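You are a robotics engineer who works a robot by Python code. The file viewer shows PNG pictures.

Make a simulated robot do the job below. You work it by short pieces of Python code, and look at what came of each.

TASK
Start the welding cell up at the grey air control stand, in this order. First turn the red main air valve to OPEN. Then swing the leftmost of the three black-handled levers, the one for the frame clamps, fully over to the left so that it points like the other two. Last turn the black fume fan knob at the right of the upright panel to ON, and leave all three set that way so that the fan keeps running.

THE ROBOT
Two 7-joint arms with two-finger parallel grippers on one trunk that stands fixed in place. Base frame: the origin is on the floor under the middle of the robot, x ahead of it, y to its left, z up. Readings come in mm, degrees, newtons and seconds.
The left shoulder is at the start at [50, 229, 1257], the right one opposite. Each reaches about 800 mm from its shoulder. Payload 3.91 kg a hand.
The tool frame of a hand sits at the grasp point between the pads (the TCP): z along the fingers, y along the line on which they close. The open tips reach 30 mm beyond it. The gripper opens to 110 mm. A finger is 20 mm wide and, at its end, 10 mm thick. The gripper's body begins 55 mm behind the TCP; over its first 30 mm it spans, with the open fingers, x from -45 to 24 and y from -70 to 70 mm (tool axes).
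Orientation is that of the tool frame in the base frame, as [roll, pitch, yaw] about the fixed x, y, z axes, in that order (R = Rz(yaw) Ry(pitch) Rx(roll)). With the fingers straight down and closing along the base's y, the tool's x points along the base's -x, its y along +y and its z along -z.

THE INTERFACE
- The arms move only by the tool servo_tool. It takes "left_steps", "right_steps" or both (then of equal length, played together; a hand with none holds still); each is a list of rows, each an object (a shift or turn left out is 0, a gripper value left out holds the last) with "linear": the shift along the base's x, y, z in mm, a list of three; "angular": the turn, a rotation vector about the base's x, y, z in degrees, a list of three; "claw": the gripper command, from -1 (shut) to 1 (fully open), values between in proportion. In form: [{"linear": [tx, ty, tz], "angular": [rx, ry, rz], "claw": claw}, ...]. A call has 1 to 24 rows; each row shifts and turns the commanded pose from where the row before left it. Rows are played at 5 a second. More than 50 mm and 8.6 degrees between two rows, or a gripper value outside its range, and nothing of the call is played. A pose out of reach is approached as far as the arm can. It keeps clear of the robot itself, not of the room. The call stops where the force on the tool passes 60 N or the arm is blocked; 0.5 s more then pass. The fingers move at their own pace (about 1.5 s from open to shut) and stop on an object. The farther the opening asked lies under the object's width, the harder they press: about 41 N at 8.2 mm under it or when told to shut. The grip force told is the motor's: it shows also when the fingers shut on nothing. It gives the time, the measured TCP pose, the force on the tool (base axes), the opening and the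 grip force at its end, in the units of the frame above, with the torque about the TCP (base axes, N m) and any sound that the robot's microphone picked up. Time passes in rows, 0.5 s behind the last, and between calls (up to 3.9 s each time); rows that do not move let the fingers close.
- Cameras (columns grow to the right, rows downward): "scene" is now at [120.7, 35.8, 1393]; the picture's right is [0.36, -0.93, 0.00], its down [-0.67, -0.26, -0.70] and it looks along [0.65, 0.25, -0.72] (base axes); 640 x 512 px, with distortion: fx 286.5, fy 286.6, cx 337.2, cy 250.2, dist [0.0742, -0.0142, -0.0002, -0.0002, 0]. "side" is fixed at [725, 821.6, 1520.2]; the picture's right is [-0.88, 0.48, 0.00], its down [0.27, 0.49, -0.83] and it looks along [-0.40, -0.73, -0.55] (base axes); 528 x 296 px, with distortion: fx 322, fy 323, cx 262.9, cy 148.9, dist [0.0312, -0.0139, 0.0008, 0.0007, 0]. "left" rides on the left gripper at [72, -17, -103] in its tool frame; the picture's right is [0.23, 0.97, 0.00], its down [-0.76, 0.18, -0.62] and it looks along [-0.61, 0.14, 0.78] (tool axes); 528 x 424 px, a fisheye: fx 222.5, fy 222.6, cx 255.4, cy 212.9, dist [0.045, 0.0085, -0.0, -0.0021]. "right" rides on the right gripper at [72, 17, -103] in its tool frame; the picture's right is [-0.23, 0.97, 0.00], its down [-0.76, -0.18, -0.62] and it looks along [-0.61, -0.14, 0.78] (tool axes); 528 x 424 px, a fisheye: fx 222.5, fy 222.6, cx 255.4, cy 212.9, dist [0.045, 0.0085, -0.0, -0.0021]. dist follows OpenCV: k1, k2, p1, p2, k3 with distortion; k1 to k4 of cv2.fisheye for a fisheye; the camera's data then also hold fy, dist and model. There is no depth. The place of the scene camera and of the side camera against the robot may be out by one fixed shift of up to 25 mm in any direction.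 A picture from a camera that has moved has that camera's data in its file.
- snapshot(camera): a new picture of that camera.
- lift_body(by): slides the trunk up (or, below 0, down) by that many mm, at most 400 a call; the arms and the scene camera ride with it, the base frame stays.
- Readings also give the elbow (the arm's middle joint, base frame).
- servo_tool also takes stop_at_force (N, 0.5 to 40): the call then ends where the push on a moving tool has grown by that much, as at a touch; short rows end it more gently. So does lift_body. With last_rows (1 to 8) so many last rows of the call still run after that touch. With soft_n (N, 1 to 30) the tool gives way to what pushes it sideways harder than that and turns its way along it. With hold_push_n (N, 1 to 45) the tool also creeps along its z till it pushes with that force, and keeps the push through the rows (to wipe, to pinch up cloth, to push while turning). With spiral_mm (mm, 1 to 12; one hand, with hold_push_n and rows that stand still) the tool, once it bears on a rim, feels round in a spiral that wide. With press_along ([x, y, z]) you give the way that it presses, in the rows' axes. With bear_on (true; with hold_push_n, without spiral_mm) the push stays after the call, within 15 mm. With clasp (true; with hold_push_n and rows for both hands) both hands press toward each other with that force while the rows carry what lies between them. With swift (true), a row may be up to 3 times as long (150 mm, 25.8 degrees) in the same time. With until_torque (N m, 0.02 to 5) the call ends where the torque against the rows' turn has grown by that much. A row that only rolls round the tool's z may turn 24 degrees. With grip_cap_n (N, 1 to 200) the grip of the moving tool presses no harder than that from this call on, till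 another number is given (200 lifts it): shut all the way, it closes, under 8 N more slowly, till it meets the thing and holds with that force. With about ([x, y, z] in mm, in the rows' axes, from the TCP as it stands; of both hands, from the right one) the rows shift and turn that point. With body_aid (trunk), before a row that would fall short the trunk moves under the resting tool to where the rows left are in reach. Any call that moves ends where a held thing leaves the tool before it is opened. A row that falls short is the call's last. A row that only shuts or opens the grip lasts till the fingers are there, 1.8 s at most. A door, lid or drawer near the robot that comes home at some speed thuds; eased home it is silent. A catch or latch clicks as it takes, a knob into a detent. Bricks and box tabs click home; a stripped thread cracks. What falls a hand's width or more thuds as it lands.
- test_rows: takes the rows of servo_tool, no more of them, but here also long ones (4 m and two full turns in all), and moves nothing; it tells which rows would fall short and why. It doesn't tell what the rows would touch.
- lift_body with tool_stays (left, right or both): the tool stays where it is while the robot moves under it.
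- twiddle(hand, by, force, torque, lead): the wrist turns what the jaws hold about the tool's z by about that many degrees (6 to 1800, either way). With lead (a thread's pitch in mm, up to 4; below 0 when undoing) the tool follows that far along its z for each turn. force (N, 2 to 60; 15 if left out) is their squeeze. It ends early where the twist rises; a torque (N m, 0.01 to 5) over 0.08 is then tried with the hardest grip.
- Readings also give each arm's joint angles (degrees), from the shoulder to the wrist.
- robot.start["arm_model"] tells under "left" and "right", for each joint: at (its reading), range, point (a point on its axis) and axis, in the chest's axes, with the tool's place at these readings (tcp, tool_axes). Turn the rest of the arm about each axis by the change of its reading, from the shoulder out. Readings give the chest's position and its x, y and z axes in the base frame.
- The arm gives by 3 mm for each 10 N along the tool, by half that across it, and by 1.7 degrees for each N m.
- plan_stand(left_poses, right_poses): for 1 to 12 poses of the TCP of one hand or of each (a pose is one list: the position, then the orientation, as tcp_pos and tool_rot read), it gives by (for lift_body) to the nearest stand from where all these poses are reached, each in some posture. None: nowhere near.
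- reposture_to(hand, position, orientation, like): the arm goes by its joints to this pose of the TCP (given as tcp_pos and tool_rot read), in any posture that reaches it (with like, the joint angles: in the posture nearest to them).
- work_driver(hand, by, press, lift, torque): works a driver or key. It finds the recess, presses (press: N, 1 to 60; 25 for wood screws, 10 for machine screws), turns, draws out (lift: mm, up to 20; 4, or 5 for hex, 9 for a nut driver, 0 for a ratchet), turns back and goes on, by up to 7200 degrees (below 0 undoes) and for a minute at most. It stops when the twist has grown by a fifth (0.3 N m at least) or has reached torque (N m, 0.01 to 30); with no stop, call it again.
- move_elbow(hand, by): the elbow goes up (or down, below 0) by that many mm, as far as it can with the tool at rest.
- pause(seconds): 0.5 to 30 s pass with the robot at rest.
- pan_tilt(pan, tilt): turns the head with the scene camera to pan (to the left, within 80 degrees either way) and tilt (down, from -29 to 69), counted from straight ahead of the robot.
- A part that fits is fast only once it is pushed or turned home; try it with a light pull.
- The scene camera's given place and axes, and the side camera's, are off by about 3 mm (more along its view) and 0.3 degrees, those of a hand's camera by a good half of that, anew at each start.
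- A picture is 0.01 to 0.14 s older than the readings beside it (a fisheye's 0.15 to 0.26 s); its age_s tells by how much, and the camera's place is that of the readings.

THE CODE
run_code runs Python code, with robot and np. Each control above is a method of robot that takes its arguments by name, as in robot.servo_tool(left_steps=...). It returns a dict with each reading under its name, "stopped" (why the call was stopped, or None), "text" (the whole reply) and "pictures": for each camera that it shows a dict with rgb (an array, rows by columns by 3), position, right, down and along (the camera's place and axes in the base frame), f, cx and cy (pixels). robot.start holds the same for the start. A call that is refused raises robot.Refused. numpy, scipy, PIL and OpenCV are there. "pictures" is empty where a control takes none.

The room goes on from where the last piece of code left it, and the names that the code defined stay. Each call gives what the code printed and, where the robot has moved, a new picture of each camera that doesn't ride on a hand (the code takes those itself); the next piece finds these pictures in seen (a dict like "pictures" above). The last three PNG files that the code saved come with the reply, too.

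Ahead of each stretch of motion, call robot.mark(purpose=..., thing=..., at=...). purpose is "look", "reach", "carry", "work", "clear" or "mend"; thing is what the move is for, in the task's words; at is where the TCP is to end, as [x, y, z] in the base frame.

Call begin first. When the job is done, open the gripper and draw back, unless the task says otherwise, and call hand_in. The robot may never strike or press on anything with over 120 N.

Request:
begin()

```text
The code runs in /workdir/runs/start0.
clock: 0.0
left_tcp_pos: [317.0, 463.3, 1280.0]
left_tool_rot: [180.0, 0.0, -179.9]
left_wrist_force: [-0.8, -0.3, -0.4]
left_torque: [0.02, 0.01, -0.01]
left_gripper_width: 110.3
left_gripper_force: 0.0
left_joint angles: [15.3, 111.3, 7.3, 102.0, 116.2, -107.1, 14.5]
left_elbow: [37.4, 518.0, 1372.2]
right_tcp_pos: [350.3, 36.1, 1310.2]
right_tool_rot: [179.9, 0.0, -179.9]
right_wrist_force: [0.2, 0.2, 0.1]
right_torque: [-0.03, -0.04, -0.01]
right_gripper_width: 110.1
right_gripper_force: 0.1
right_joint angles: [115.8, 6.5, -73.9, 87.3, 116.1, -108.4, 88.9]
right_elbow: [327.3, -241.6, 1395.8]
trunk travel left (down, up): [-477.0, 26.0]
chest position: [0.4, 0.4, 1257.1]
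chest axes: [[1.0, -0.0002, 0.0], [0.0002, 1.0, 0.0], [0.0, 0.0, 1.0]]
head pan, tilt: [21.4, 45.8]
at 0 s; pictures: scene, side
```

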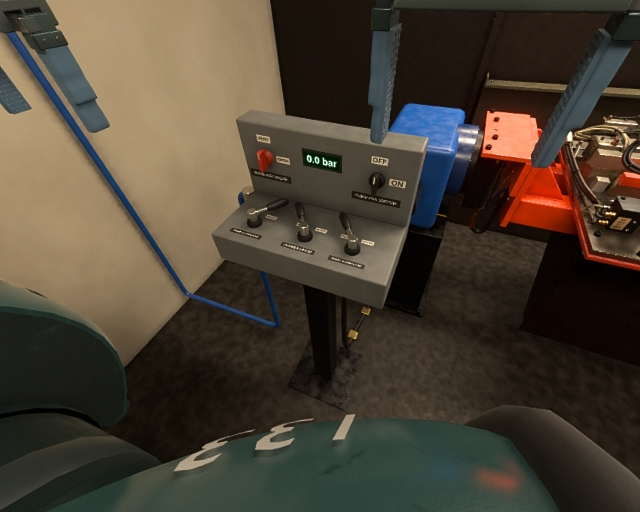

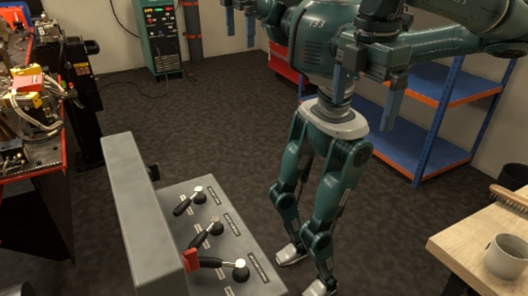

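```python
import numpy as np, cv2, json
from PIL import Image
print(robot.start.keys())
print(robot.start['arm_model'])
P={}
for c in ['scene','side','left','right']:
    r=robot.snapshot(camera=c)
    p=r['pictures'][c]; P[c]=p
    print(c,{k:(v if k!='rgb' else v.shape) for k,v in p.items()})
def crop(p,box,s,name):
    im=Image.fromarray(p['rgb'] if isinstance(p,dict) else p).crop(box)
    im=im.resize((im.width*s,im.height*s),Image.BICUBIC); im.save(name)
crop(P['scene'],(200,100,440,320),5,'a.png')
Image.fromarray(np.hstack([P['left']['rgb'],P['right']['rgb']])).save('b.png')
crop(P['side'],(90,120,310,296),5,'c.png')
```

```text
dict_keys(['stopped', 'text', 'clock', 'left_tcp_pos', 'left_tool_rot', 'left_wrist_force', 'left_torque', 'left_gripper_width', 'left_gripper_force', 'left_joint angles', 'left_elbow', 'right_tcp_pos', 'right_tool_rot', 'right_wrist_force', 'right_torque', 'right_gripper_width', 'right_gripper_force', 'right_joint angles', 'right_elbow', 'trunk travel left (down, up)', 'chest position', 'chest axes', 'head pan, tilt', 'pictures', 'arm_model'])
{'left': {'at': [15.32, 111.35, 7.31, 102.03, 116.2, -107.15, 14.51], 'range': [[-66.0, 170.0], [-23.0, 147.0], [-147.0, 147.0], [2.0, 144.0], [-164.0, 164.0], [-115.0, 115.0], [-172.0, 172.0]], 'point': [[50.0, 164.6, 0.0], [50.0, 229.0, 0.0], [41.1, 315.6, 32.6], [38.7, 516.8, 116.4], [129.5, 511.9, 153.1], [318.2, 463.0, 213.3], [318.2, 463.0, 158.3]], 'axis': [[0.0, -1.0, 0.0], [0.9645, 0.0, 0.2642], [0.0962, -0.9314, -0.3511], [0.3669, 0.361, -0.8574], [-0.925, 0.2394, -0.295], [-0.2506, -0.9681, 0.0001], [-0.0002, 0.0002, 1.0]], 'slides': [False, False, False, False, False, False, False], 'tcp': [318.2, 463.0, 23.3], 'tool_axes': [[-1.0, 0.0001, -0.0002], [0.0001, 1.0, -0.0002], [0.0002, -0.0002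, -1.0]]}, 'right': {'at': [115.81, 6.47, -73.94, 87.3, 116.15, -108.44, 88.85], 'range': [[-66.0, 170.0], [-23.0, 147.0], [-147.0, 147.0], [2.0, 144.0], [-164.0, 164.0], [-115.0, 115.0], [-172.0, 172.0]], 'point': [[50.0, -164.6, 0.0], [50.0, -229.0, 0.0], [133.2, -239.5, 40.2], [326.8, -244.9, 140.0], [346.6, -157.0, 178.7], [350.5, 36.5, 243.3], [350.5, 36.5, 188.3]], 'axis': [[0.0, -1.0, 0.0], [0.4353, 0.0, -0.9003], [0.8945, -0.1128, 0.4326], [-0.4464, -0.2749, 0.8515], [0.0193, 0.9485, 0.3163], [0.9998, -0.0204, 0.0], [0.0, 0.0, -1.0]], 'slides': [False, False, False, False, False, False, False], 'tcp': [350.5, 36.5, 53.3], 'tool_axes': [[-1.0, 0.0003, 0.0], [0.0003, 1.0, 0.0], [0.0, 0.0, -1.0]]}}
scene {'position': array([ 120.7,   35.8, 1393. ]), 'right': array([ 0.365, -0.931,  0.   ]), 'down': array([-0.667 , -0.2615, -0.6977]), 'along': array([ 0.6496,  0.2546, -0.7164]), 'f': 286.5, 'cx': 337.2, 'cy': 250.2, 'fy': 286.6, 'dist': array([ 0.0742, -0.0142, -0.0002, -0.0002,  0.    ]), 'model': 'radial', 'age_s': 0.045, 'rgb': (512, 640, 3)}
side {'position': array([ 725. ,  821.6, 1520.2]), 'right': array([-0.878 ,  0.4787,  0.    ]), 'down': array([ 0.2652,  0.4864, -0.8326]), 'along': array([-0.3985, -0.731 , -0.5539]), 'f': 322.0, 'cx': 262.9, 'cy': 148.9, 'fy': 323.0, 'dist': array([ 0.0312, -0.0139,  0.0008,  0.0007,  0.    ]), 'model': 'radial', 'age_s': 0.024, 'rgb': (296, 528, 3)}
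left {'position': array([ 245.5,  445.8, 1383.2]), 'right': array([-2.272e-01,  9.739e-01,  3.000e-04]), 'down': array([0.7613, 0.1774, 0.6236]), 'along': array([ 0.6073,  0.1419, -0.7817]), 'f': 222.5, 'cx': 255.4, 'cy': 212.9, 'fy': 222.6, 'dist': array([ 0.045 ,  0.0085, -0.    , -0.0021]), 'model': 'fisheye', 'age_s': 0.191, 'rgb': (424, 528, 3)}
right {'position': array([ 277.4,   51.9, 1413.1]), 'right': array([ 2.273e-01,  9.738e-01, -3.000e-04]), 'down': array([ 0.7617, -0.1776,  0.6231]), 'along': array([ 0.6067, -0.1419, -0.7822]), 'f': 222.5, 'cx': 255.4, 'cy': 212.9, 'fy': 222.6, 'dist': array([ 0.045 ,  0.0085, -0.    , -0.0021]), 'model': 'fisheye', 'age_s': 0.223, 'rgb': (424, 528, 3)}
at 0 s; pictures: a.png, b.png, c.png
```

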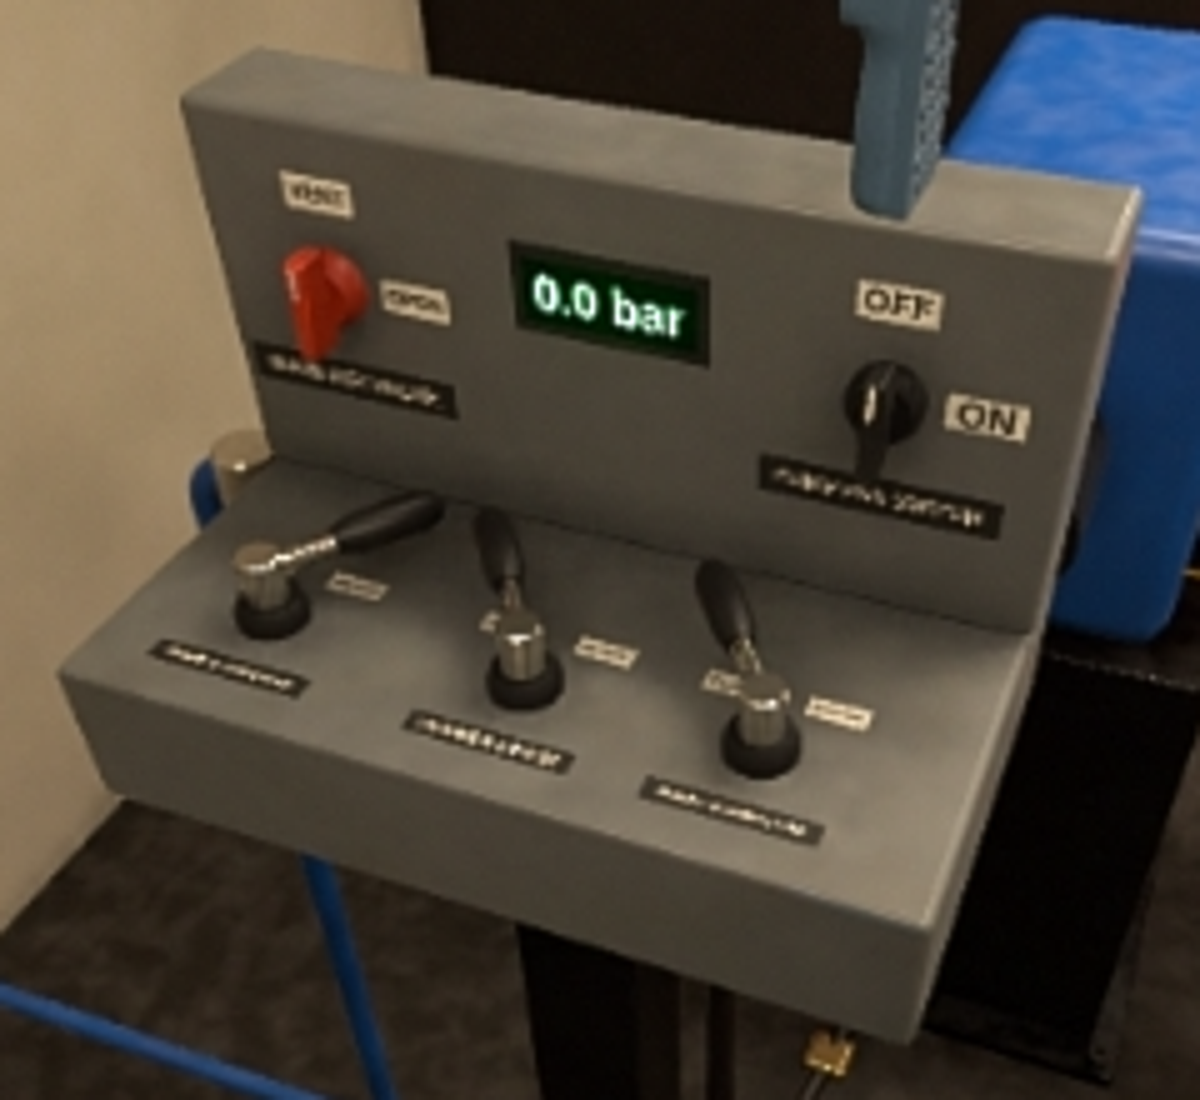

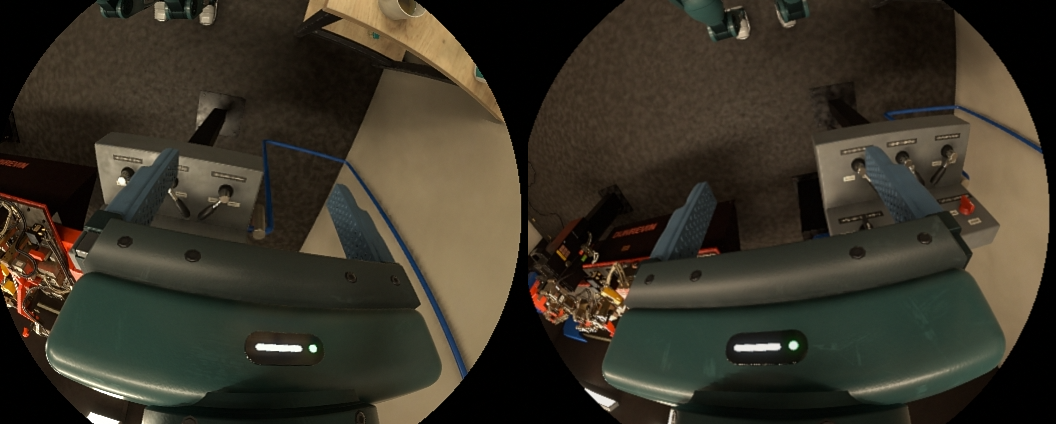

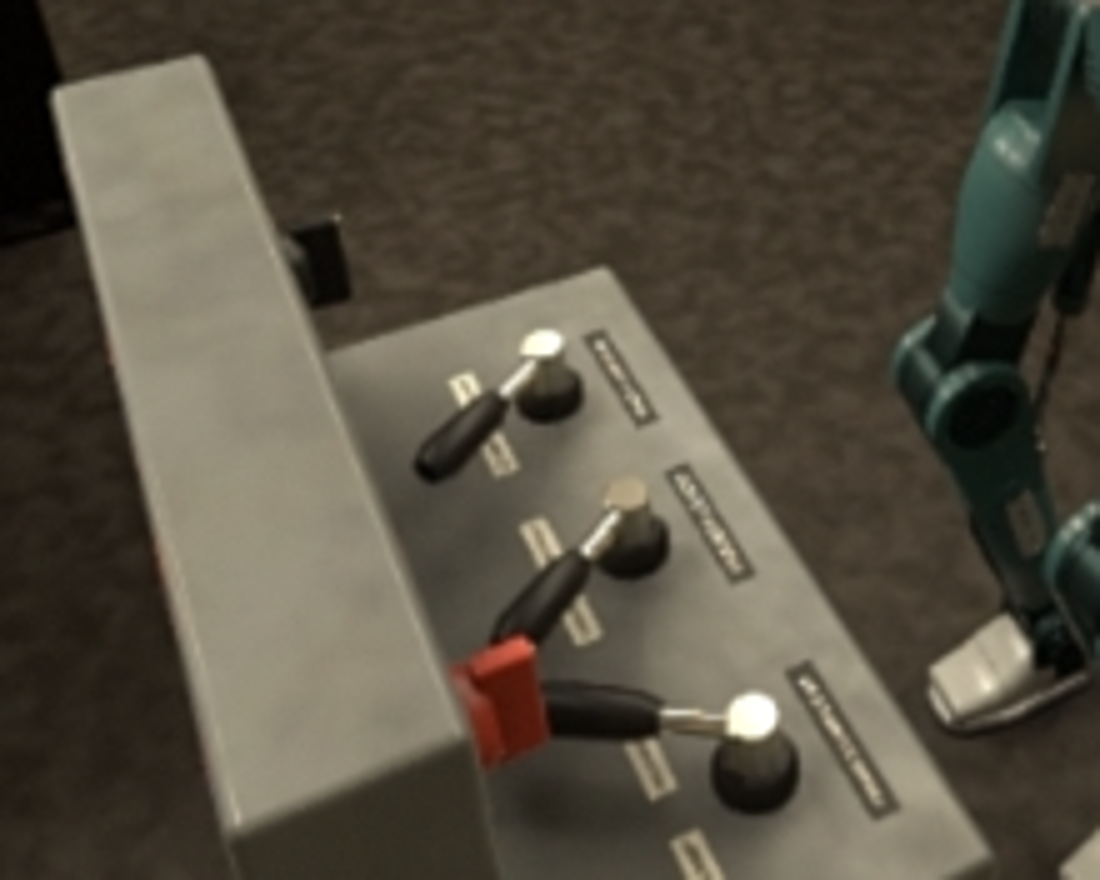

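```python
def avg(c,n=6):
    ims=[]
    for i in range(n):
        p=robot.snapshot(camera=c)['pictures'][c]; ims.append(p['rgb'].astype(float))
    p=dict(p); p['rgb']=np.mean(ims,0).round().astype(np.uint8); return p
P={c:avg(c) for c in ['scene','side','left','right']}
from PIL import ImageDraw
def crop(p,box,s,name,grid=10,gam=1.0,pts=None):
    a=p['rgb'] if isinstance(p,dict) else p
    a=(255*(a/255.)**gam).astype(np.uint8)
    im=Image.fromarray(a).crop(box)
    im=im.resize((im.width*s,im.height*s),Image.BICUBIC)
    d=ImageDraw.Draw(im)
    if grid:
        for x in range((box[0]//grid+1)*grid,box[2],grid):
            X=(x-box[0]+.5)*s; d.line([X,0,X,8],fill=(0,255,255)); d.text((X-8,9),str(x),fill=(0,255,255))
        for y in range((box[1]//grid+1)*grid,box[3],grid):
            Y=(y-box[1]+.5)*s; d.line([0,Y,8,Y],fill=(0,255,255)); d.text((10,Y-5),str(y),fill=(0,255,255))
    if pts is not None:
        for u,v in pts:
            X=(u-box[0]+.5)*s;Y=(v-box[1]+.5)*s
            d.ellipse([X-2,Y-2,X+2,Y+2],fill=(0,255,0))
    im.save(name)
crop(P['left'],(85,120,285,250),6,'a.png',gam=.7)
crop(P['right'],(280,105,480,255),6,'b.png',gam=.7)
crop(P['scene'],(200,100,440,320),5,'c.png',gam=.7)
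print(robot.snapshot(camera='scene')['text'])
```

```text
taken
at 0 s; pictures: a.png, b.png, c.png
```

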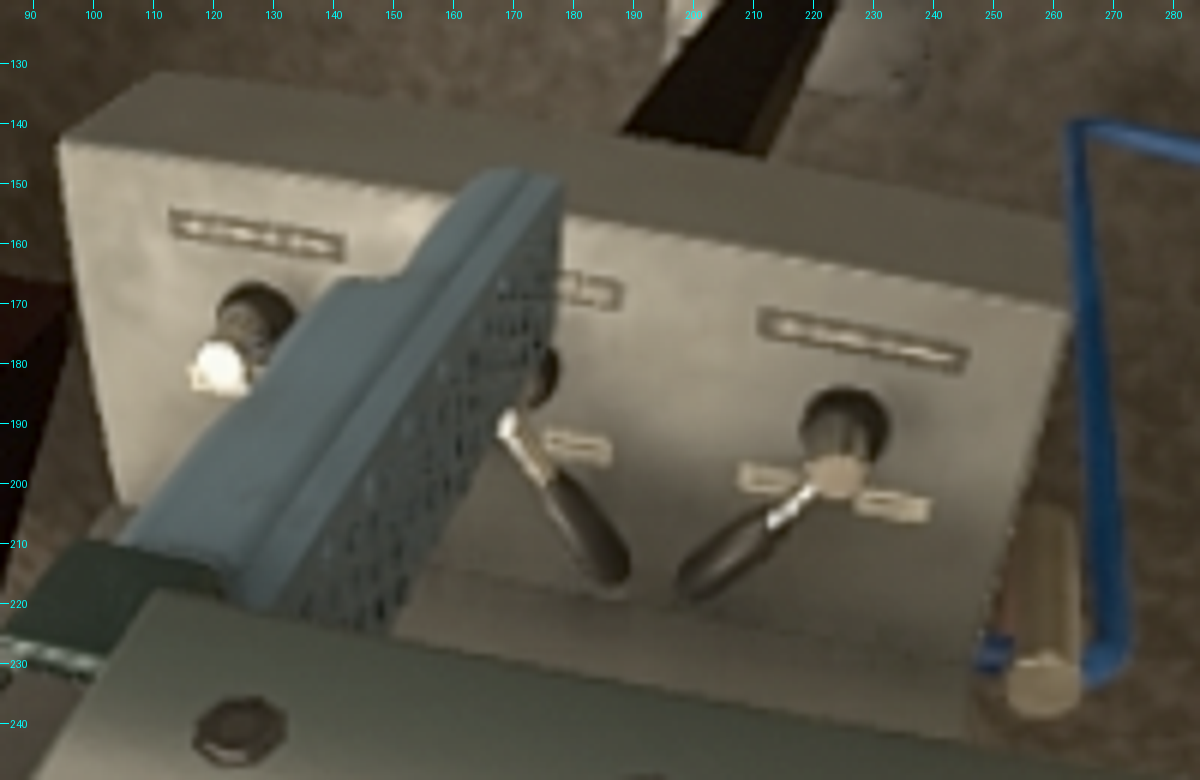

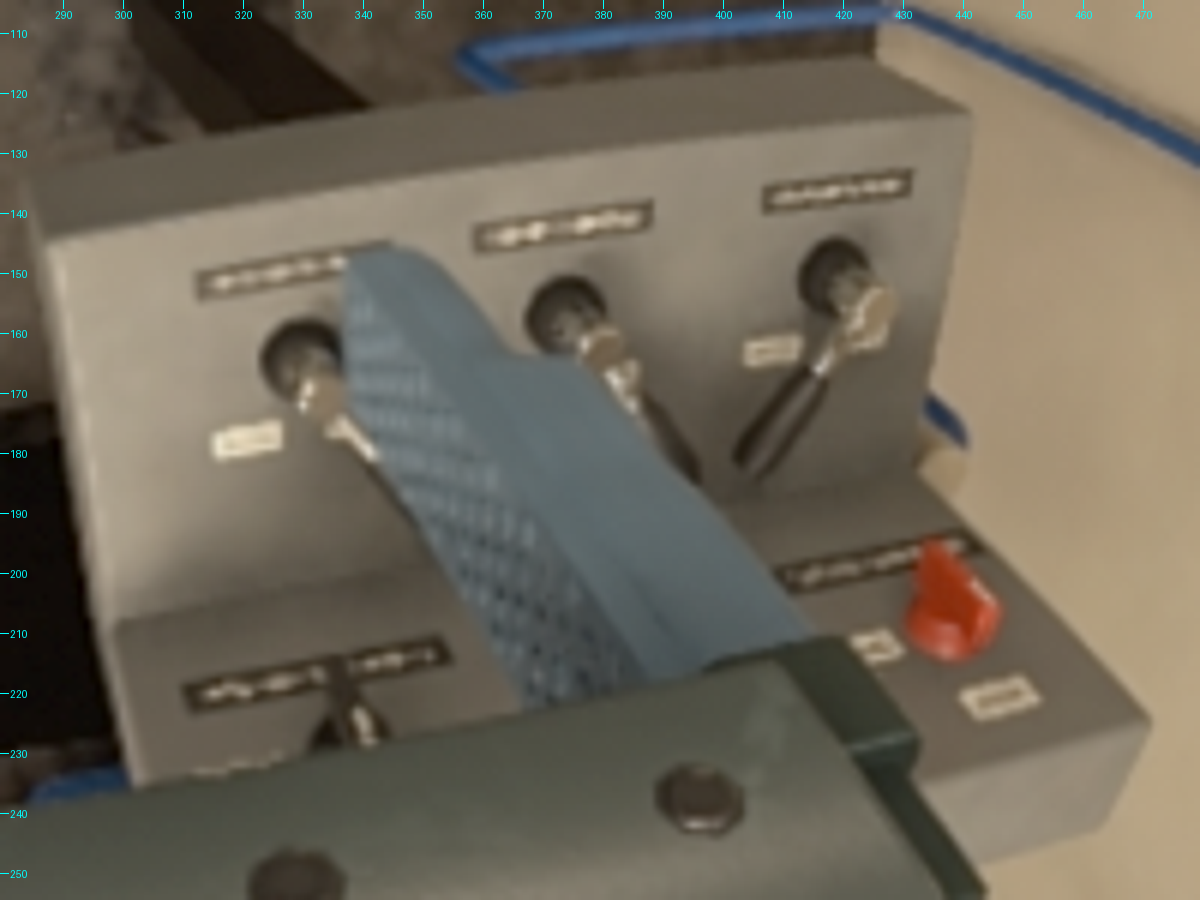

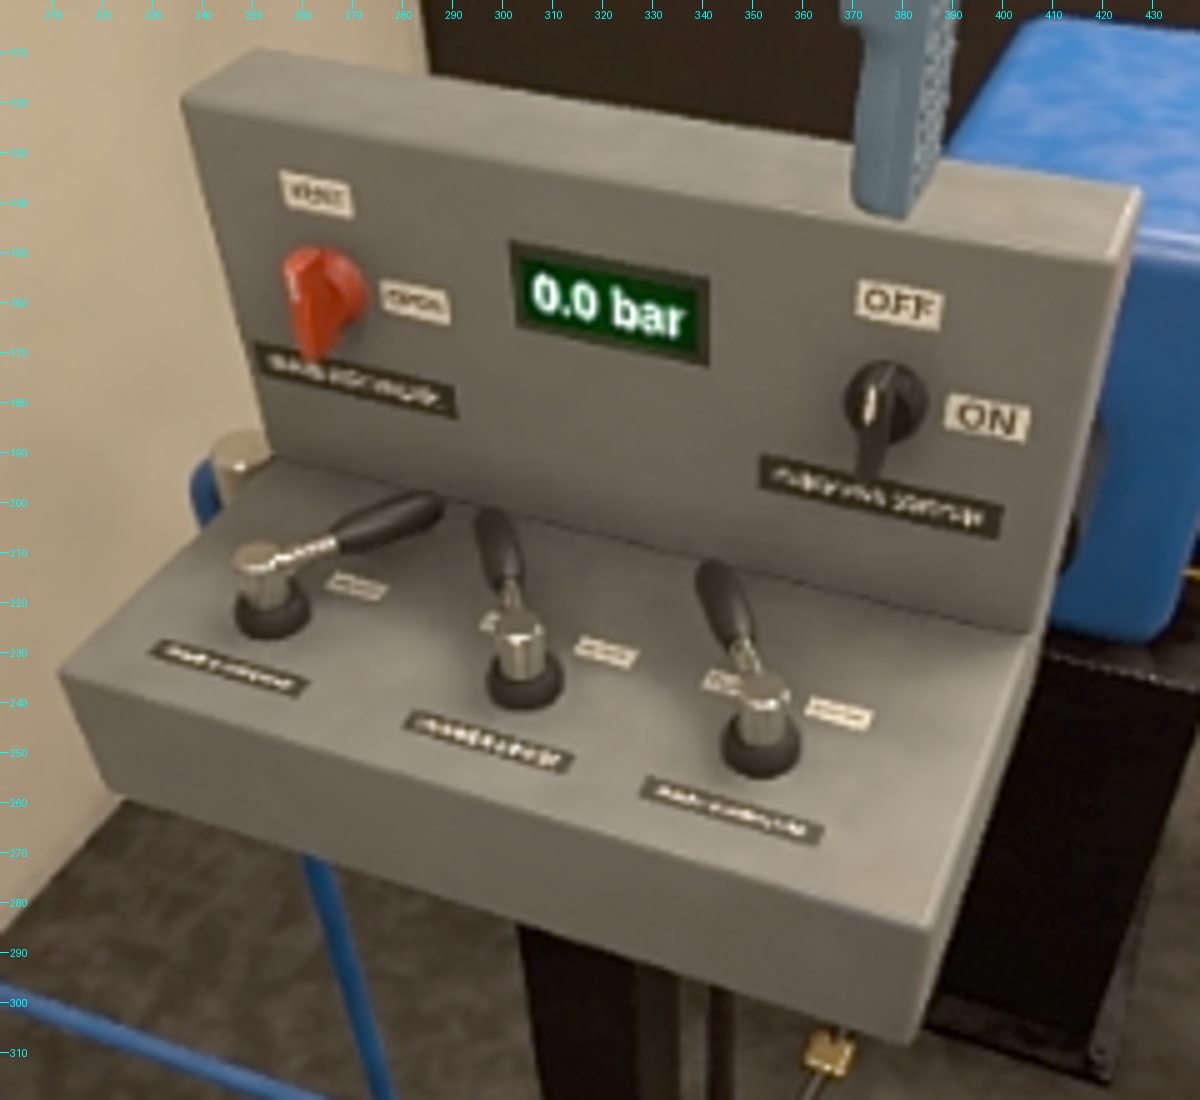

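```python
from scipy.optimize import least_squares
from scipy.spatial.transform import Rotation as Rot
def Rcam(p):
    R=np.array([p['right'],p['down'],p['along']],float)
    U,_,V=np.linalg.svd(R); return U@V
def proj(p,X,dp=np.zeros(3),dr=np.zeros(3)):
    X=np.atleast_2d(X).astype(float)
    dp=dp+p.get('dp',0); dr=dr+p.get('dr',0)
    R=Rcam(p)@Rot.from_rotvec(np.radians(dr)).as_matrix().T
    c=(X-(p['position']+dp))@R.T
    d=p['dist']
    if p['model']=='fisheye':
        r=np.hypot(c[:,0],c[:,1]); th=np.arctan2(r,c[:,2])
        td=th*(1+d[0]*th**2+d[1]*th**4+d[2]*th**6+d[3]*th**8)
        x=c[:,0]/r*td;y=c[:,1]/r*td
    else:
        a=c[:,0]/c[:,2];b=c[:,1]/c[:,2];r2=a*a+b*b
        k=1+d[0]*r2+d[1]*r2**2+d[4]*r2**3
        x=a*k+2*d[2]*a*b+d[3]*(r2+2*a*a); y=b*k+d[2]*(r2+2*b*b)+2*d[3]*a*b
    return np.c_[p['f']*x+p['cx'],p['fy']*y+p['cy']]
def px(box,s,d): return {k:np.array([box[0]+v[0]/s-.5,box[1]+v[1]/s-.5]) for k,v in d.items()}
O={}
O['scene']=px((200,100),5,dict(FL=(60,673),FR=(930,930),BL=(274,456),BR=(1033,632),TFL=(182,100),TFR=(1118,262),TBL=(258,47),TBR=(1142,187),h1=(257,557),h2=(520,628),h3=(765,692),FLb=(110,790),FRb=(913,1043),VENT=(317,194),l1=(230,668),l2=(490,741),l3=(732,810),s1=(358,586),s3=(838,713),tip1=(441,507),tip2=(490,513),tip3=(714,566)))
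O['left']=px((85,120),6,dict(FR=(60,142),FL=(1073,315),BR=(120,505),h1=(838,476),h3=(219,364),l1=(863,342),l3=(257,236),tip1=(686,586),FRb=(157,72),tip2=(618,580)))
O['right']=px((280,105),6,dict(FR=(48,243),FL=(971,112),BR=(113,624),BL=(918,474),h1=(874,308),h2=(601,346),h3=(322,396),l1=(838,191),l2=(563,226),TFL=(1151,719),TBL=(1100,828),VENT=(1000,698),s1=(772,350),s3=(247,440),FLb=(872,57),tip1=(747,468)))
O['side']=px((90,120),5,dict(FR=(604,266),TFR=(201,55),TBR=(54,92),TFL=(462,732),TBL=(233,830),h1=(751,714),h2=(627,494),h3=(542,344),l1=(842,738),l2=(709,523),l3=(620,378),FL=(995,860),tip3=(426,468)))
def bundle(P,O,verbose=True):
    cams=list(O); names=sorted({k for c in O for k in O[c] if sum(k in O[d] for d in O)>=2})
    for c in cams: P[c].pop('dp',None);P[c].pop('dr',None)
    def res(x):
        r=[]; X=x[6*len(cams):].reshape(-1,3)
        for i,c in enumerate(cams):
            dp=x[6*i:6*i+3];dr=x[6*i+3:6*i+6]
            ks=[k for k in O[c] if k in names]
            r.append(((proj(P[c],X[[names.index(k) for k in ks]],dp,dr)-np.array([O[c][k] for k in ks]))/0.5).ravel())
            fx=c.startswith('s')
            r.append(dp/(14 if fx else 1.8)); r.append(dr/(.3 if fx else .18))
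        return np.concatenate(r)
    x0=np.r_[np.zeros(6*len(cams)),np.tile([550,280,950.],len(names))]
    s=least_squares(res,x0,loss='soft_l1')
    X=dict(zip(names,s.x[6*len(cams):].reshape(-1,3)))
    for i,c in enumerate(cams):
        P[c]['dp']=s.x[6*i:6*i+3];P[c]['dr']=s.x[6*i+3:6*i+6]
        if verbose: print(c,P[c]['dp'].round(1),P[c]['dr'].round(2),{k:(proj(P[c],X[k])[0]-O[c][k]).round(1).tolist() for k in O[c] if k in X})
    if verbose:
        for k in X: print(k,X[k].round(1))
    return X
X=bundle(P,O)
```

```text
scene [-10.2   0.5  -3.9] [0.59 0.16 0.12] {'FL': [0.1, -0.0], 'FR': [0.1, -0.3], 'BL': [-0.3, -0.2], 'BR': [-0.3, 0.2], 'TFL': [0.2, -0.1], 'TFR': [0.1, -0.1], 'TBL': [-0.1, 0.1], 'TBR': [-0.1, 0.1], 'h1': [0.5, 0.1], 'h2': [-0.2, 0.1], 'h3': [0.4, -0.1], 'FLb': [-0.3, -0.2], 'FRb': [-0.1, 0.1], 'VENT': [-0.0, -0.0], 'l1': [0.1, 0.1], 'l2': [-0.1, 0.2], 'l3': [-0.1, 0.1], 's1': [0.2, 0.1], 's3': [0.3, 0.1], 'tip1': [-0.3, -0.2], 'tip2': [0.0, -0.1], 'tip3': [-0.1, 0.1]}
left [-0.8 -0.3 -0.1] [-0.1   0.03  0.05] {'FR': [-0.1, 0.0], 'FL': [-0.1, -0.3], 'BR': [-0.1, 0.3], 'h1': [-0.2, 0.1], 'h3': [0.1, -0.3], 'l1': [0.4, -0.0], 'l3': [0.1, 0.0], 'tip1': [0.0, 0.1], 'FRb': [-0.1, 0.1], 'tip2': [0.0, -0.1]}
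right [1.2 0.1 0.2] [-0.   -0.04 -0.3 ] {'FR': [-0.1, -0.2], 'FL': [0.3, 0.2], 'BR': [-0.2, 0.1], 'BL': [-0.4, -0.0], 'h1': [0.3, 0.1], 'h2': [-0.2, 0.3], 'h3': [0.3, -0.0], 'l1': [0.1, -0.2], 'l2': [0.2, -0.0], 'TFL': [-0.2, 0.3], 'TBL': [0.1, -0.2], 'VENT': [-0.1, -0.0], 's1': [0.2, -0.0], 's3': [0.3, -0.1], 'FLb': [-0.4, 0.0], 'tip1': [-0.8, -0.1]}
side [-11.5  12.4  -6. ] [ 0.05 -0.15 -0.04] {'FR': [0.3, 0.4], 'TFR': [0.1, 0.1], 'TBR': [-0.1, -0.1], 'TFL': [0.3, 0.1], 'TBL': [-0.2, -0.1], 'h1': [0.4, 0.1], 'h2': [0.1, -0.0], 'h3': [0.0, 0.0], 'l1': [-0.3, -0.2], 'l2': [-0.3, -0.1], 'l3': [-0.2, -0.2], 'FL': [0.0, 0.1], 'tip3': [-0.2, -0.1]}
BL [683.2 528.3 909.9]
BR [677.7  81.6 915.6]
FL [484.4 520.1 910.7]
FLb [483.3 521.2 827.6]
FR [484.   81.2 911.6]
FRb [483.2  80.1 827.8]
TBL [ 739.   518.2 1114.7]
TBR [ 739.3   81.5 1113.3]
TFL [ 674.8  517.8 1113.4]
TFR [ 672.9   79.1 1112.8]
VENT [ 673.7  452.9 1080.3]
h1 [553.4 441.  954. ]
h2 [552.7 300.5 952.6]
h3 [552.7 178.3 953.3]
l1 [513.7 441.9 914.5]
l2 [513.9 300.8 913.9]
l3 [513.6 180.  914.5]
s1 [590.3 415.4 915.6]
s3 [592.6 154.5 912. ]
tip1 [629.9 384.6 947.7]
tip2 [630.4 355.2 950.9]
tip3 [631.4 233.7 949.6]
at 0 s; pictures: none, as the robot has not moved
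```

```python
def ray(p,u,v):
    R=Rcam(p)@Rot.from_rotvec(np.radians(p.get('dr',np.zeros(3)))).as_matrix().T
    K=np.array([[p['f'],0,p['cx']],[0,p['fy'],p['cy']],[0,0,1.]])
    pt=np.array([[[u,v]]],float)
    n=(cv2.fisheye.undistortPoints(pt,K,np.array(p['dist'],float)) if p['model']=='fisheye' else cv2.undistortPoints(pt,K,np.array(p['dist'],float)))[0,0]
    d=R.T@np.r_[n,1]; return p['position']+p.get('dp',0),d/np.linalg.norm(d)
def onplane(p,u,v,ax,val):
    o,d=ray(p,u,v); return o+d*(val-o[ax])/d[ax]
def ortho(p,x,y0,y1,z0,z1,s=6,gam=.7):
    ys=np.arange(y0,y1,-1/s); zs=np.arange(z1,z0,-1/s)
    Y,Z=np.meshgrid(ys,zs); uv=proj(p,np.c_[np.full(Y.size,x),Y.ravel(),Z.ravel()]).astype(np.float32)
    im=cv2.remap(p['rgb'],uv[:,0].reshape(Y.shape),uv[:,1].reshape(Y.shape),cv2.INTER_CUBIC)
    im=Image.fromarray((255*(im/255.)**gam).astype(np.uint8)); d=ImageDraw.Draw(im)
    for y in range(int(y1)//10*10+10,int(y0),10 if s>3 else 20): d.line([(y0-y)*s,0,(y0-y)*s,8],fill='cyan'); d.text(((y0-y)*s-8,9),str(y),fill='cyan')
    for z in range(int(z0)//10*10+10,int(z1),10): d.line([0,(z1-z)*s,8,(z1-z)*s],fill='cyan'); d.text((10,(z1-z)*s-5),str(z),fill='cyan')
    return im
ortho(P['scene'],673.5,530,70,900,1120,s=3).save('a.png')
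def multi(lst,name):
    ims=[]
    for p,box,s,pts in lst:
        crop(p,box,s,'/tmp/t.png',grid=5,gam=.6,pts=pts); ims.append(Image.open('/tmp/t.png').copy())
    W=sum(i.width for i in ims);H=max(i.height for i in ims)
    o=Image.new('RGB',(W,H));x=0
    for i in ims:o.paste(i,(x,0));x+=i.width
    o.save(name)
multi([(P['scene'],(248,142,280,178),14,None),(P['side'],(174,242,206,278),14,None),(P['right'],(422,186,454,222),14,None)],'b.png')
multi([(P['scene'],(360,165,392,201),14,None),(P['side'],(136,154,168,190),14,None),(P['right'],(322,202,354,238),14,None)],'c.png')
```

```text
at 0 s; pictures: b.png, t.png, c.png
```

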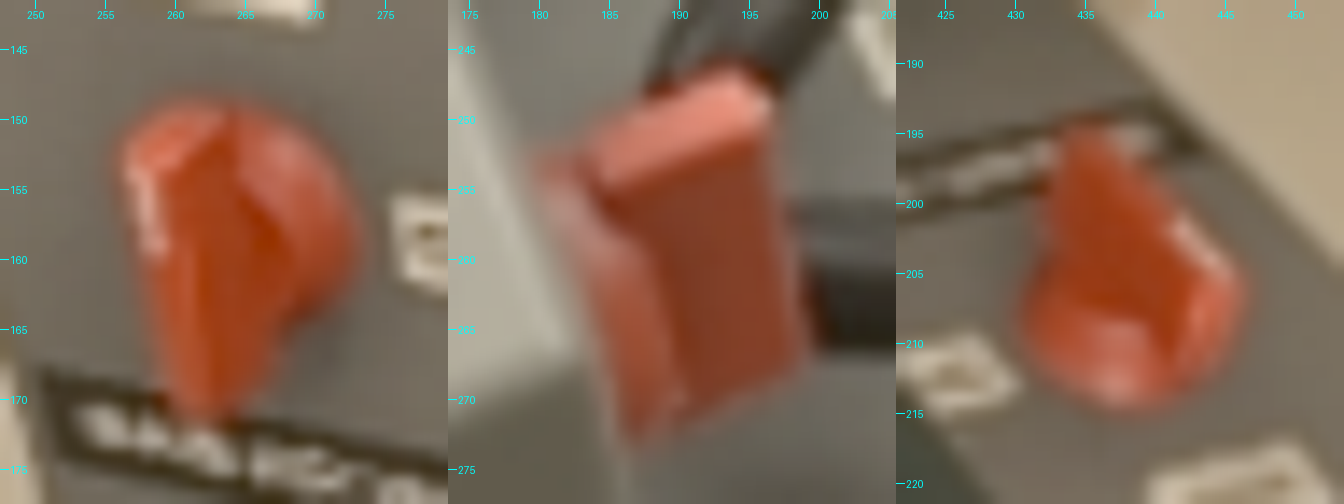

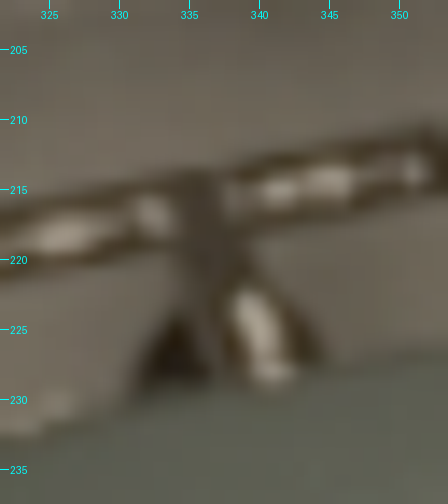

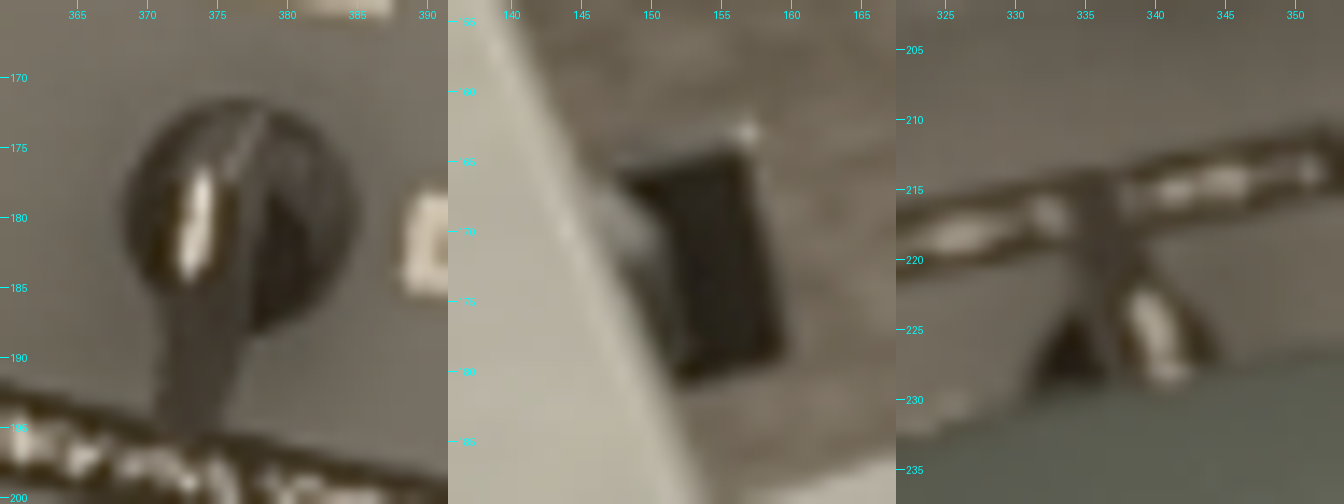

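View /workdir/runs/start0/a.png

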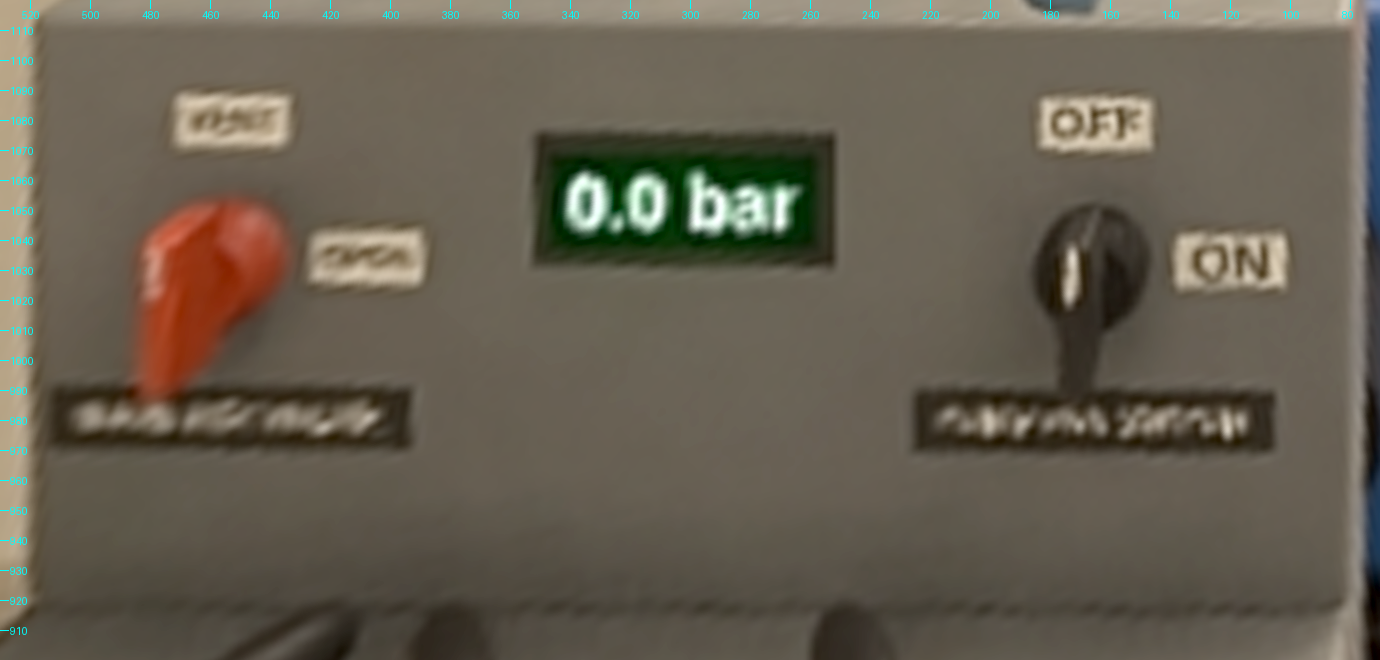

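```python
crop(P['side'],(200,0,450,135),5,'a.png',gam=.6)
def rv(ax,deg): return Rot.from_rotvec(np.radians(deg)*np.array(ax,float))
def Rt(e): return Rot.from_euler('xyz',e,degrees=True)
Rdown=Rt([180,0,180])
def Rtilt(th): return rv([0,1,0],-(90-th))*Rdown   # fingers th deg below level
def row(p0,R0,p1,R1,claw=None):
    d={'linear':(np.array(p1)-np.array(p0)).round(3).tolist(),'angular':np.degrees((R1*R0.inv()).as_rotvec()).round(3).tolist()}
    if claw is not None:d['claw']=float(claw)
    return d
def rows(poses): return [row(*a[:2],*b) for a,b in zip(poses[:-1],poses[1:])]
def arc(p,R,c,ax,degs): return [(np.array(c)+rv(ax,a).apply(np.array(p)-c),rv(ax,a)*R) for a in degs]
st=robot.start
p0=np.array(st['left_tcp_pos']);R0=Rt(st['left_tool_rot'])
V=np.array([652,452.7,1034.5]);F=np.array([652,164.7,1033.3]);H=np.array([553,441,948.])
for th in (25,30):
    R1=Rtilt(th); z=R1.apply([0,0,1]); g=V-26*z
    A=arc(g,R1,V,[1,0,0],[30,60,90])
    RL=rv([0,0,1],-35)*Rtilt(50); gl=H+rv([0,0,1],-35).apply([68,0,0])-18*RL.apply([0,0,1])
    B=arc(gl,RL,H,[0,0,1],[35,70])
    gf=F-26*z; C=arc(gf,R1,F,[1,0,0],[30,60,90])
    poses=[(p0,R0),(g-70*z,R1),(g,R1)]+A+[(A[-1][0]+[-50,0,0],A[-1][1]),(gl+[-30,10,50],RL),(gl,RL)]+B+[(B[-1][0]+[-30,-20,60],B[-1][1]),(gf-70*z,R1),(gf,R1)]+C
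    print(th,robot.test_rows(left_steps=rows(poses))['text'])
```

```text
25 every row is in reach
30 left hand would fall short: row 4, 5, 6, 7, 8, 9, 10, 11, 12, 13, 14, 15, 16 (row 4: joint 1, 2 at its end (1 is at the shoulder); short by 2.0 mm and 4.0 degrees; another posture of the arm reaches the last pose; with body_aid the robot looks for a place from which the rows are in reach)
at 0 s; pictures: scene, side, a.png
```

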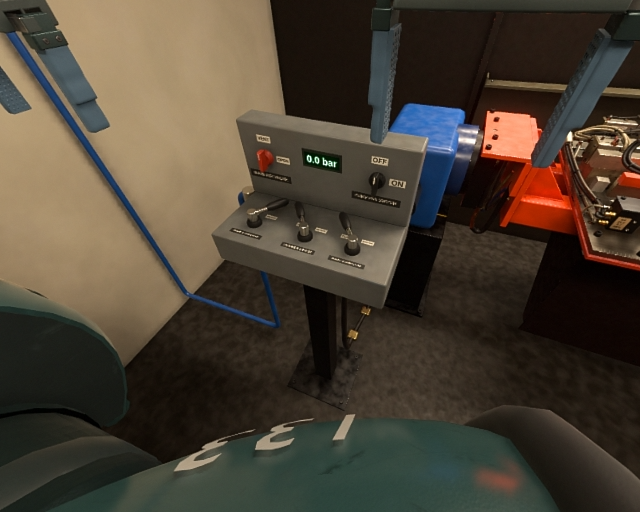

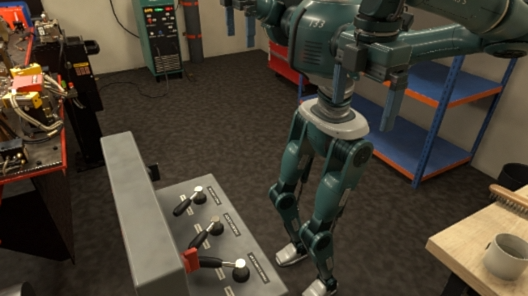

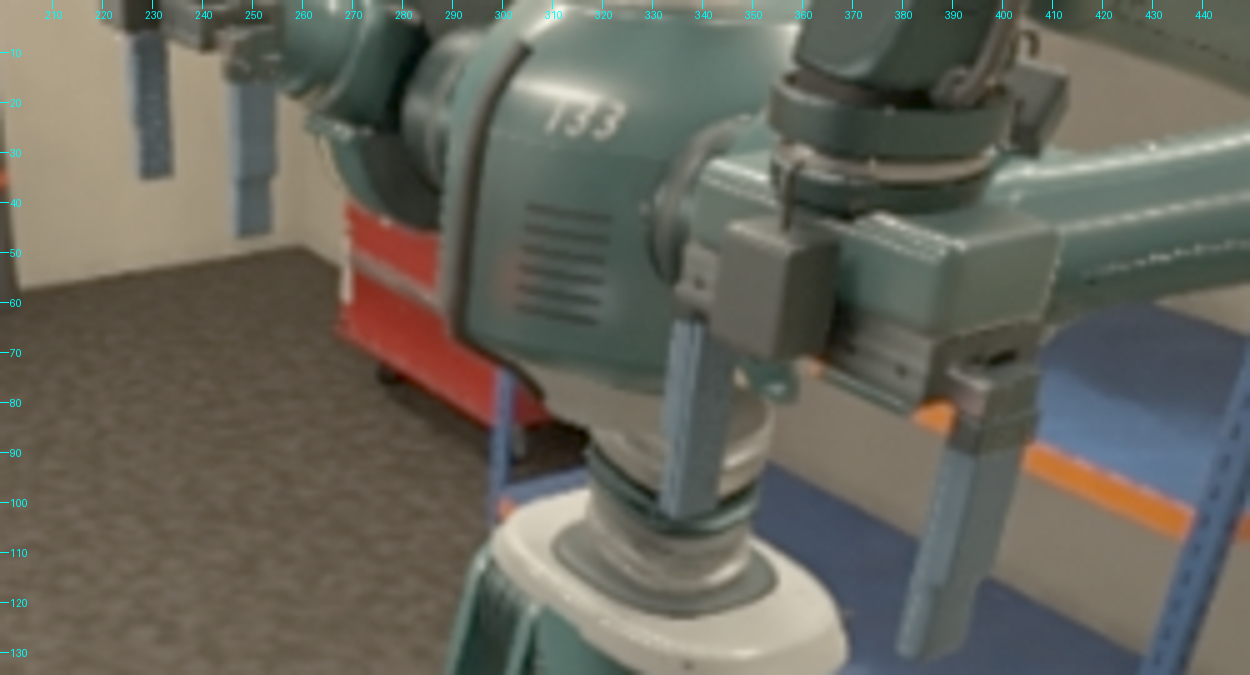

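```python
M=st['arm_model']['left']; chest=np.array(st['chest position'])
lo,hi=np.array(M['range']).T
def fk(q,ch=None):
    ch=chest if ch is None else ch
    R=np.eye(3);t=np.zeros(3);pts=[]
    for i in range(7):
        a=np.array(M['axis'][i]);a/=np.linalg.norm(a);p=np.array(M['point'][i])
        pts.append(R@p+t+ch)
        Ri=Rot.from_rotvec(a*np.radians(q[i]-M['at'][i])).as_matrix()
        t=R@(p-Ri@p)+t;R=R@Ri
    return R@np.array(M['tcp'])+t+ch,Rot.from_matrix(R@np.array(M['tool_axes']).T),np.array(pts)
def ik(p,R,q0,w=0.02):
    def f(q):
        a,b,_=fk(q); return np.r_[a-p,3*np.degrees((b*R.inv()).as_rotvec()),w*(q-q0)]
    s=least_squares(f,np.clip(q0,lo+1,hi-1),bounds=(lo,hi)); return s.x,np.linalg.norm(s.fun[:6])
th=27
R1=Rtilt(th); z=R1.apply([0,0,1]); g=V-26*z
A=arc(g,R1,V,[1,0,0],[30,60,90]);gf=F-26*z; C=arc(gf,R1,F,[1,0,0],[30,60,90])
poses=[(p0,R0),(g-70*z,R1),(g,R1)]+A+[(A[-1][0]+[-50,0,0],A[-1][1]),(gl+[-30,10,50],RL),(gl,RL)]+B+[(B[-1][0]+[-30,-20,60],B[-1][1]),(gf-70*z,R1),(gf,R1)]+C
np.set_printoptions(suppress=True,linewidth=160)
for q in (np.array(st['left_joint angles']),np.array([30,50,-30,80,60,0,0.]),np.array([30,50,-30,80,116,-30,-50.])):
    print()
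    for p,R in poses[1:]:
        q,e=ik(p,R,q); print(q.round(),round(e,1),fk(q)[2][3].round(),fk(q)[2][5].round())
```

```text
[ 13.  57.  -4. 100.  46. -43.  15.] 0.0 [ 106.  490. 1098.] [ 397.  453. 1164.]
[ 27.  48. -13.  83.  45. -40.   6.] 0.0 [ 164.  457. 1078.] [ 460.  453. 1133.]
[ 26.  45. -17.  88.  14. -44.   4.] 0.0 [ 167.  445. 1066.] [ 460.  404. 1119.]
[ 25.  43. -23.  88. -14. -44.   1.] 0.0 [ 168.  433. 1054.] [ 460.  368. 1084.]
[ 25.  42. -30.  83. -43. -44.   0.] 0.0 [ 168.  428. 1049.] [ 460.  355. 1034.]
[ 16.  48. -27.  95. -42. -49.   2.] 0.0 [ 126.  452. 1055.] [ 410.  355. 1034.]
[ 32.  34.   9.  77.  55. -87. -45.] 0.0 [ 202.  403. 1049.] [ 469.  489. 1157.]
[ 35.  30.   6.  65.  52. -79. -51.] 0.0 [ 220.  385. 1048.] [ 499.  479. 1107.]
[ 31.  23.  10.  75.  26. -71. -16.] 0.0 [ 211.  356. 1023.] [ 487.  441. 1107.]
[ 32.  17.  11.  76.  -4. -73.  19.] 0.0 [ 224.  323. 1017.] [ 499.  403. 1107.]
[ 31.  17.  12.  91.  -4. -87.  18.] 0.0 [ 219.  322. 1013.] [ 469.  383. 1167.]
[ 21.   4. -15. 114.  -8. -72.  17.] 0.0 [178. 247. 974.] [ 397.  165. 1163.]
[ 27.   3. -15.  97.  -7. -61.  17.] 0.0 [207. 243. 989.] [ 460.  165. 1131.]
[ 30.   5. -27.  94. -26. -67.  10.] 0.0 [219. 250. 997.] [ 460.  116. 1118.]
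[ 33.   8. -38.  87. -42. -70.   2.] 0.0 [ 230.  258. 1005.] [ 460.   80. 1082.]
[ 35.  10. -49.  80. -56. -72.  -7.] 0.0 [ 238.  269. 1013.] [ 460.   67. 1033.]

[ 17.  68. -17. 100.  45. -35.  28.] 0.0 [ 104.  515. 1148.] [ 397.  453. 1164.]
[ 31.  56. -26.  83.  46. -34.  15.] 0.0 [ 161.  480. 1111.] [ 460.  453. 1133.]
[ 31.  52. -28.  88.  14. -42.  15.] 0.0 [ 167.  468. 1095.] [ 460.  404. 1119.]
[ 30.  49. -34.  88. -14. -46.  11.] 0.0 [ 172.  456. 1082.] [ 460.  368. 1084.]
[ 31.  47. -41.  83. -40. -49.   7.] 0.0 [ 177.  447. 1075.] [ 460.  355. 1034.]
[ 23.  54. -40.  95. -40. -54.  10.] 0.0 [ 138.  473. 1086.] [ 410.  355. 1034.]
[ 31.  39.   3.  77.  61. -83. -42.] 0.0 [ 192.  424. 1060.] [ 469.  489. 1157.]
[ 35.  34.  -1.  65.  58. -76. -48.] 0.0 [ 213.  403. 1057.] [ 499.  479. 1107.]
[ 30.  28.   4.  75.  31. -69. -11.] 0.0 [ 204.  377. 1031.] [ 487.  441. 1107.]
[ 31.  22.   5.  76.   0. -73.  24.] 0.0 [ 217.  345. 1022.] [ 499.  403. 1107.]
[ 30.  22.   6.  91.   1. -87.  24.] 0.0 [ 210.  348. 1019.] [ 469.  383. 1167.]
[ 22.  10. -19. 114.  -6. -73.  23.] 0.0 [185. 275. 981.] [ 397.  165. 1163.]
[ 28.   8. -20.  97.  -5. -62.  23.] 0.0 [212. 267. 994.] [ 460.  165. 1131.]
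[ 32.   9. -31.  94. -23. -68.  15.] 0.0 [ 228.  270. 1005.] [ 460.  116. 1118.]
[ 35.  11. -43.  87. -38. -73.   5.] 0.0 [ 240.  274. 1015.] [ 460.   80. 1082.]
[ 38.  13. -54.  80. -52. -75.  -5.] 0.0 [ 249.  281. 1024.] [ 460.   67. 1033.]

[ 13.  49.   4. 100.  45. -49.   6.] 0.0 [ 114.  464. 1063.] [ 397.  453. 1164.]
[ 26.  42.  -5.  83.  43. -45.  -1.] 0.0 [ 169.  435. 1057.] [ 460.  453. 1133.]
[ 25.  40. -10.  88.  14. -45.  -4.] 0.0 [ 169.  426. 1047.] [ 460.  404. 1119.]
[ 23.  38. -16.  88. -14. -43.  -7.] 0.0 [ 166.  414. 1036.] [ 460.  368. 1084.]
[ 23.  37. -22.  83. -45. -40.  -5.] 0.0 [ 164.  410. 1032.] [ 460.  355. 1034.]
[ 12.  42. -19.  95. -43. -45.  -5.] 0.0 [ 119.  432. 1032.] [ 410.  355. 1034.]
[ 33.  30.  13.  77.  50. -90. -47.] 0.0 [ 210.  388. 1043.] [ 469.  489. 1157.]
[ 35.  27.  10.  65.  48. -82. -53.] 0.0 [ 225.  372. 1044.] [ 499.  479. 1107.]
[ 31.  20.  15.  75.  22. -73. -19.] 0.0 [ 218.  340. 1020.] [ 487.  441. 1107.]
[ 33.  13.  16.  76.  -8. -73.  15.] 0.0 [ 230.  307. 1016.] [ 499.  403. 1107.]
[ 32.  13.  15.  91.  -8. -86.  14.] 0.0 [ 225.  302. 1011.] [ 469.  383. 1167.]
[ 20.   0. -13. 114.  -9. -72.  12.] 0.0 [173. 226. 972.] [ 397.  165. 1163.]
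[ 26.  -0. -12.  97.  -8. -61.  13.] 0.0 [203. 225. 987.] [ 460.  165. 1131.]
[ 28.   2. -23.  94. -27. -65.   7.] 0.0 [213. 234. 993.] [ 460.  116. 1118.]
[ 31.   5. -34.  87. -44. -68.  -1.] 0.0 [223. 245. 999.] [ 460.   80. 1082.]
[ 33.   8. -45.  80. -58. -69.  -9.] 0.0 [ 231.  260. 1006.] [ 460.   67. 1033.]
at 0 s; pictures: none, as the robot has not moved
```

```python
th=25
R1=Rtilt(th); z=R1.apply([0,0,1]); g=V-26*z
pre=g-65*z
q0=np.array(st['left_joint angles']); q1,e=ik(pre,R1,np.array([13,52,0,100,45,-47,10.]))
print(pre,R1.as_euler('xyz',degrees=True),q1)
for s in np.linspace(0,1,9):
    p,R,pts=fk(q0+(q1-q0)*s); print(p.round(),R.apply([0,0,1]).round(2),'cam',(p+R.apply([72,-17,-103])).round(),'elb',pts[3].round())
for a in (0,15,30,45,60,75,90):
    p,R=arc(g,R1,V,[1,0,0],[a])[0]
    print(a,'cam',(p+R.apply([72,-17,-103])).round(),[(p+R.apply(c)).round().tolist() for c in ([24,70,-55],[24,-70,-55],[-45,-70,-55])])
```

```text
[ 569.52599138  452.7        1072.95826182] [180.  65. 180.] [ 11.5151391   51.22949833   1.17941748  99.32411396  44.06062926 -43.69402765   9.46360133]
[ 319.  463. 1280.] [ 0. -0. -1.] cam [ 247.  447. 1383.] elb [  39.  517. 1373.]
[ 359.  479. 1246.] [ 0.15 -0.02 -0.99] cam [ 272.  463. 1337.] elb [  50.  530. 1336.]
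[ 398.  490. 1214.] [ 0.3  -0.03 -0.95] cam [ 299.  474. 1291.] elb [  61.  537. 1297.]
[ 435.  497. 1183.] [ 0.43 -0.03 -0.9 ] cam [ 326.  481. 1246.] elb [  71.  539. 1257.]
[ 469.  499. 1155.] [ 0.56 -0.03 -0.83] cam [ 352.  482. 1201.] elb [  80.  536. 1217.]
[ 500.  496. 1130.] [ 0.67 -0.02 -0.75] cam [ 378.  478. 1159.] elb [  89.  527. 1178.]
[ 527.  487. 1107.] [ 0.76 -0.01 -0.65] cam [ 403.  469. 1119.] elb [  97.  514. 1140.]
[ 551.  473. 1088.] [ 0.84 -0.01 -0.54] cam [ 425.  455. 1083.] elb [ 103.  495. 1104.]
[ 570.  453. 1073.] [ 0.91  0.   -0.42] cam [ 446.  436. 1051.] elb [ 109.  471. 1071.]
0 cam [ 505.  436. 1024.] [[568.0, 523.0, 1047.0], [568.0, 383.0, 1047.0], [598.0, 383.0, 1110.0]]
15 cam [ 505.  439. 1020.] [[568.0, 517.0, 1065.0], [568.0, 382.0, 1028.0], [598.0, 366.0, 1089.0]]
30 cam [ 505.  443. 1017.] [[568.0, 507.0, 1080.0], [568.0, 386.0, 1010.0], [598.0, 355.0, 1064.0]]
45 cam [ 505.  448. 1015.] [[568.0, 493.0, 1093.0], [568.0, 394.0, 994.0], [598.0, 350.0, 1038.0]]
60 cam [ 505.  453. 1014.] [[568.0, 477.0, 1101.0], [568.0, 407.0, 980.0], [598.0, 353.0, 1011.0]]
75 cam [ 505.  459. 1015.] [[568.0, 459.0, 1105.0], [568.0, 423.0, 970.0], [598.0, 362.0, 986.0]]
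90 cam [ 505.  463. 1018.] [[568.0, 440.0, 1104.0], [568.0, 440.0, 964.0], [598.0, 378.0, 964.0]]
at 0 s; pictures: none, as the robot has not moved
```

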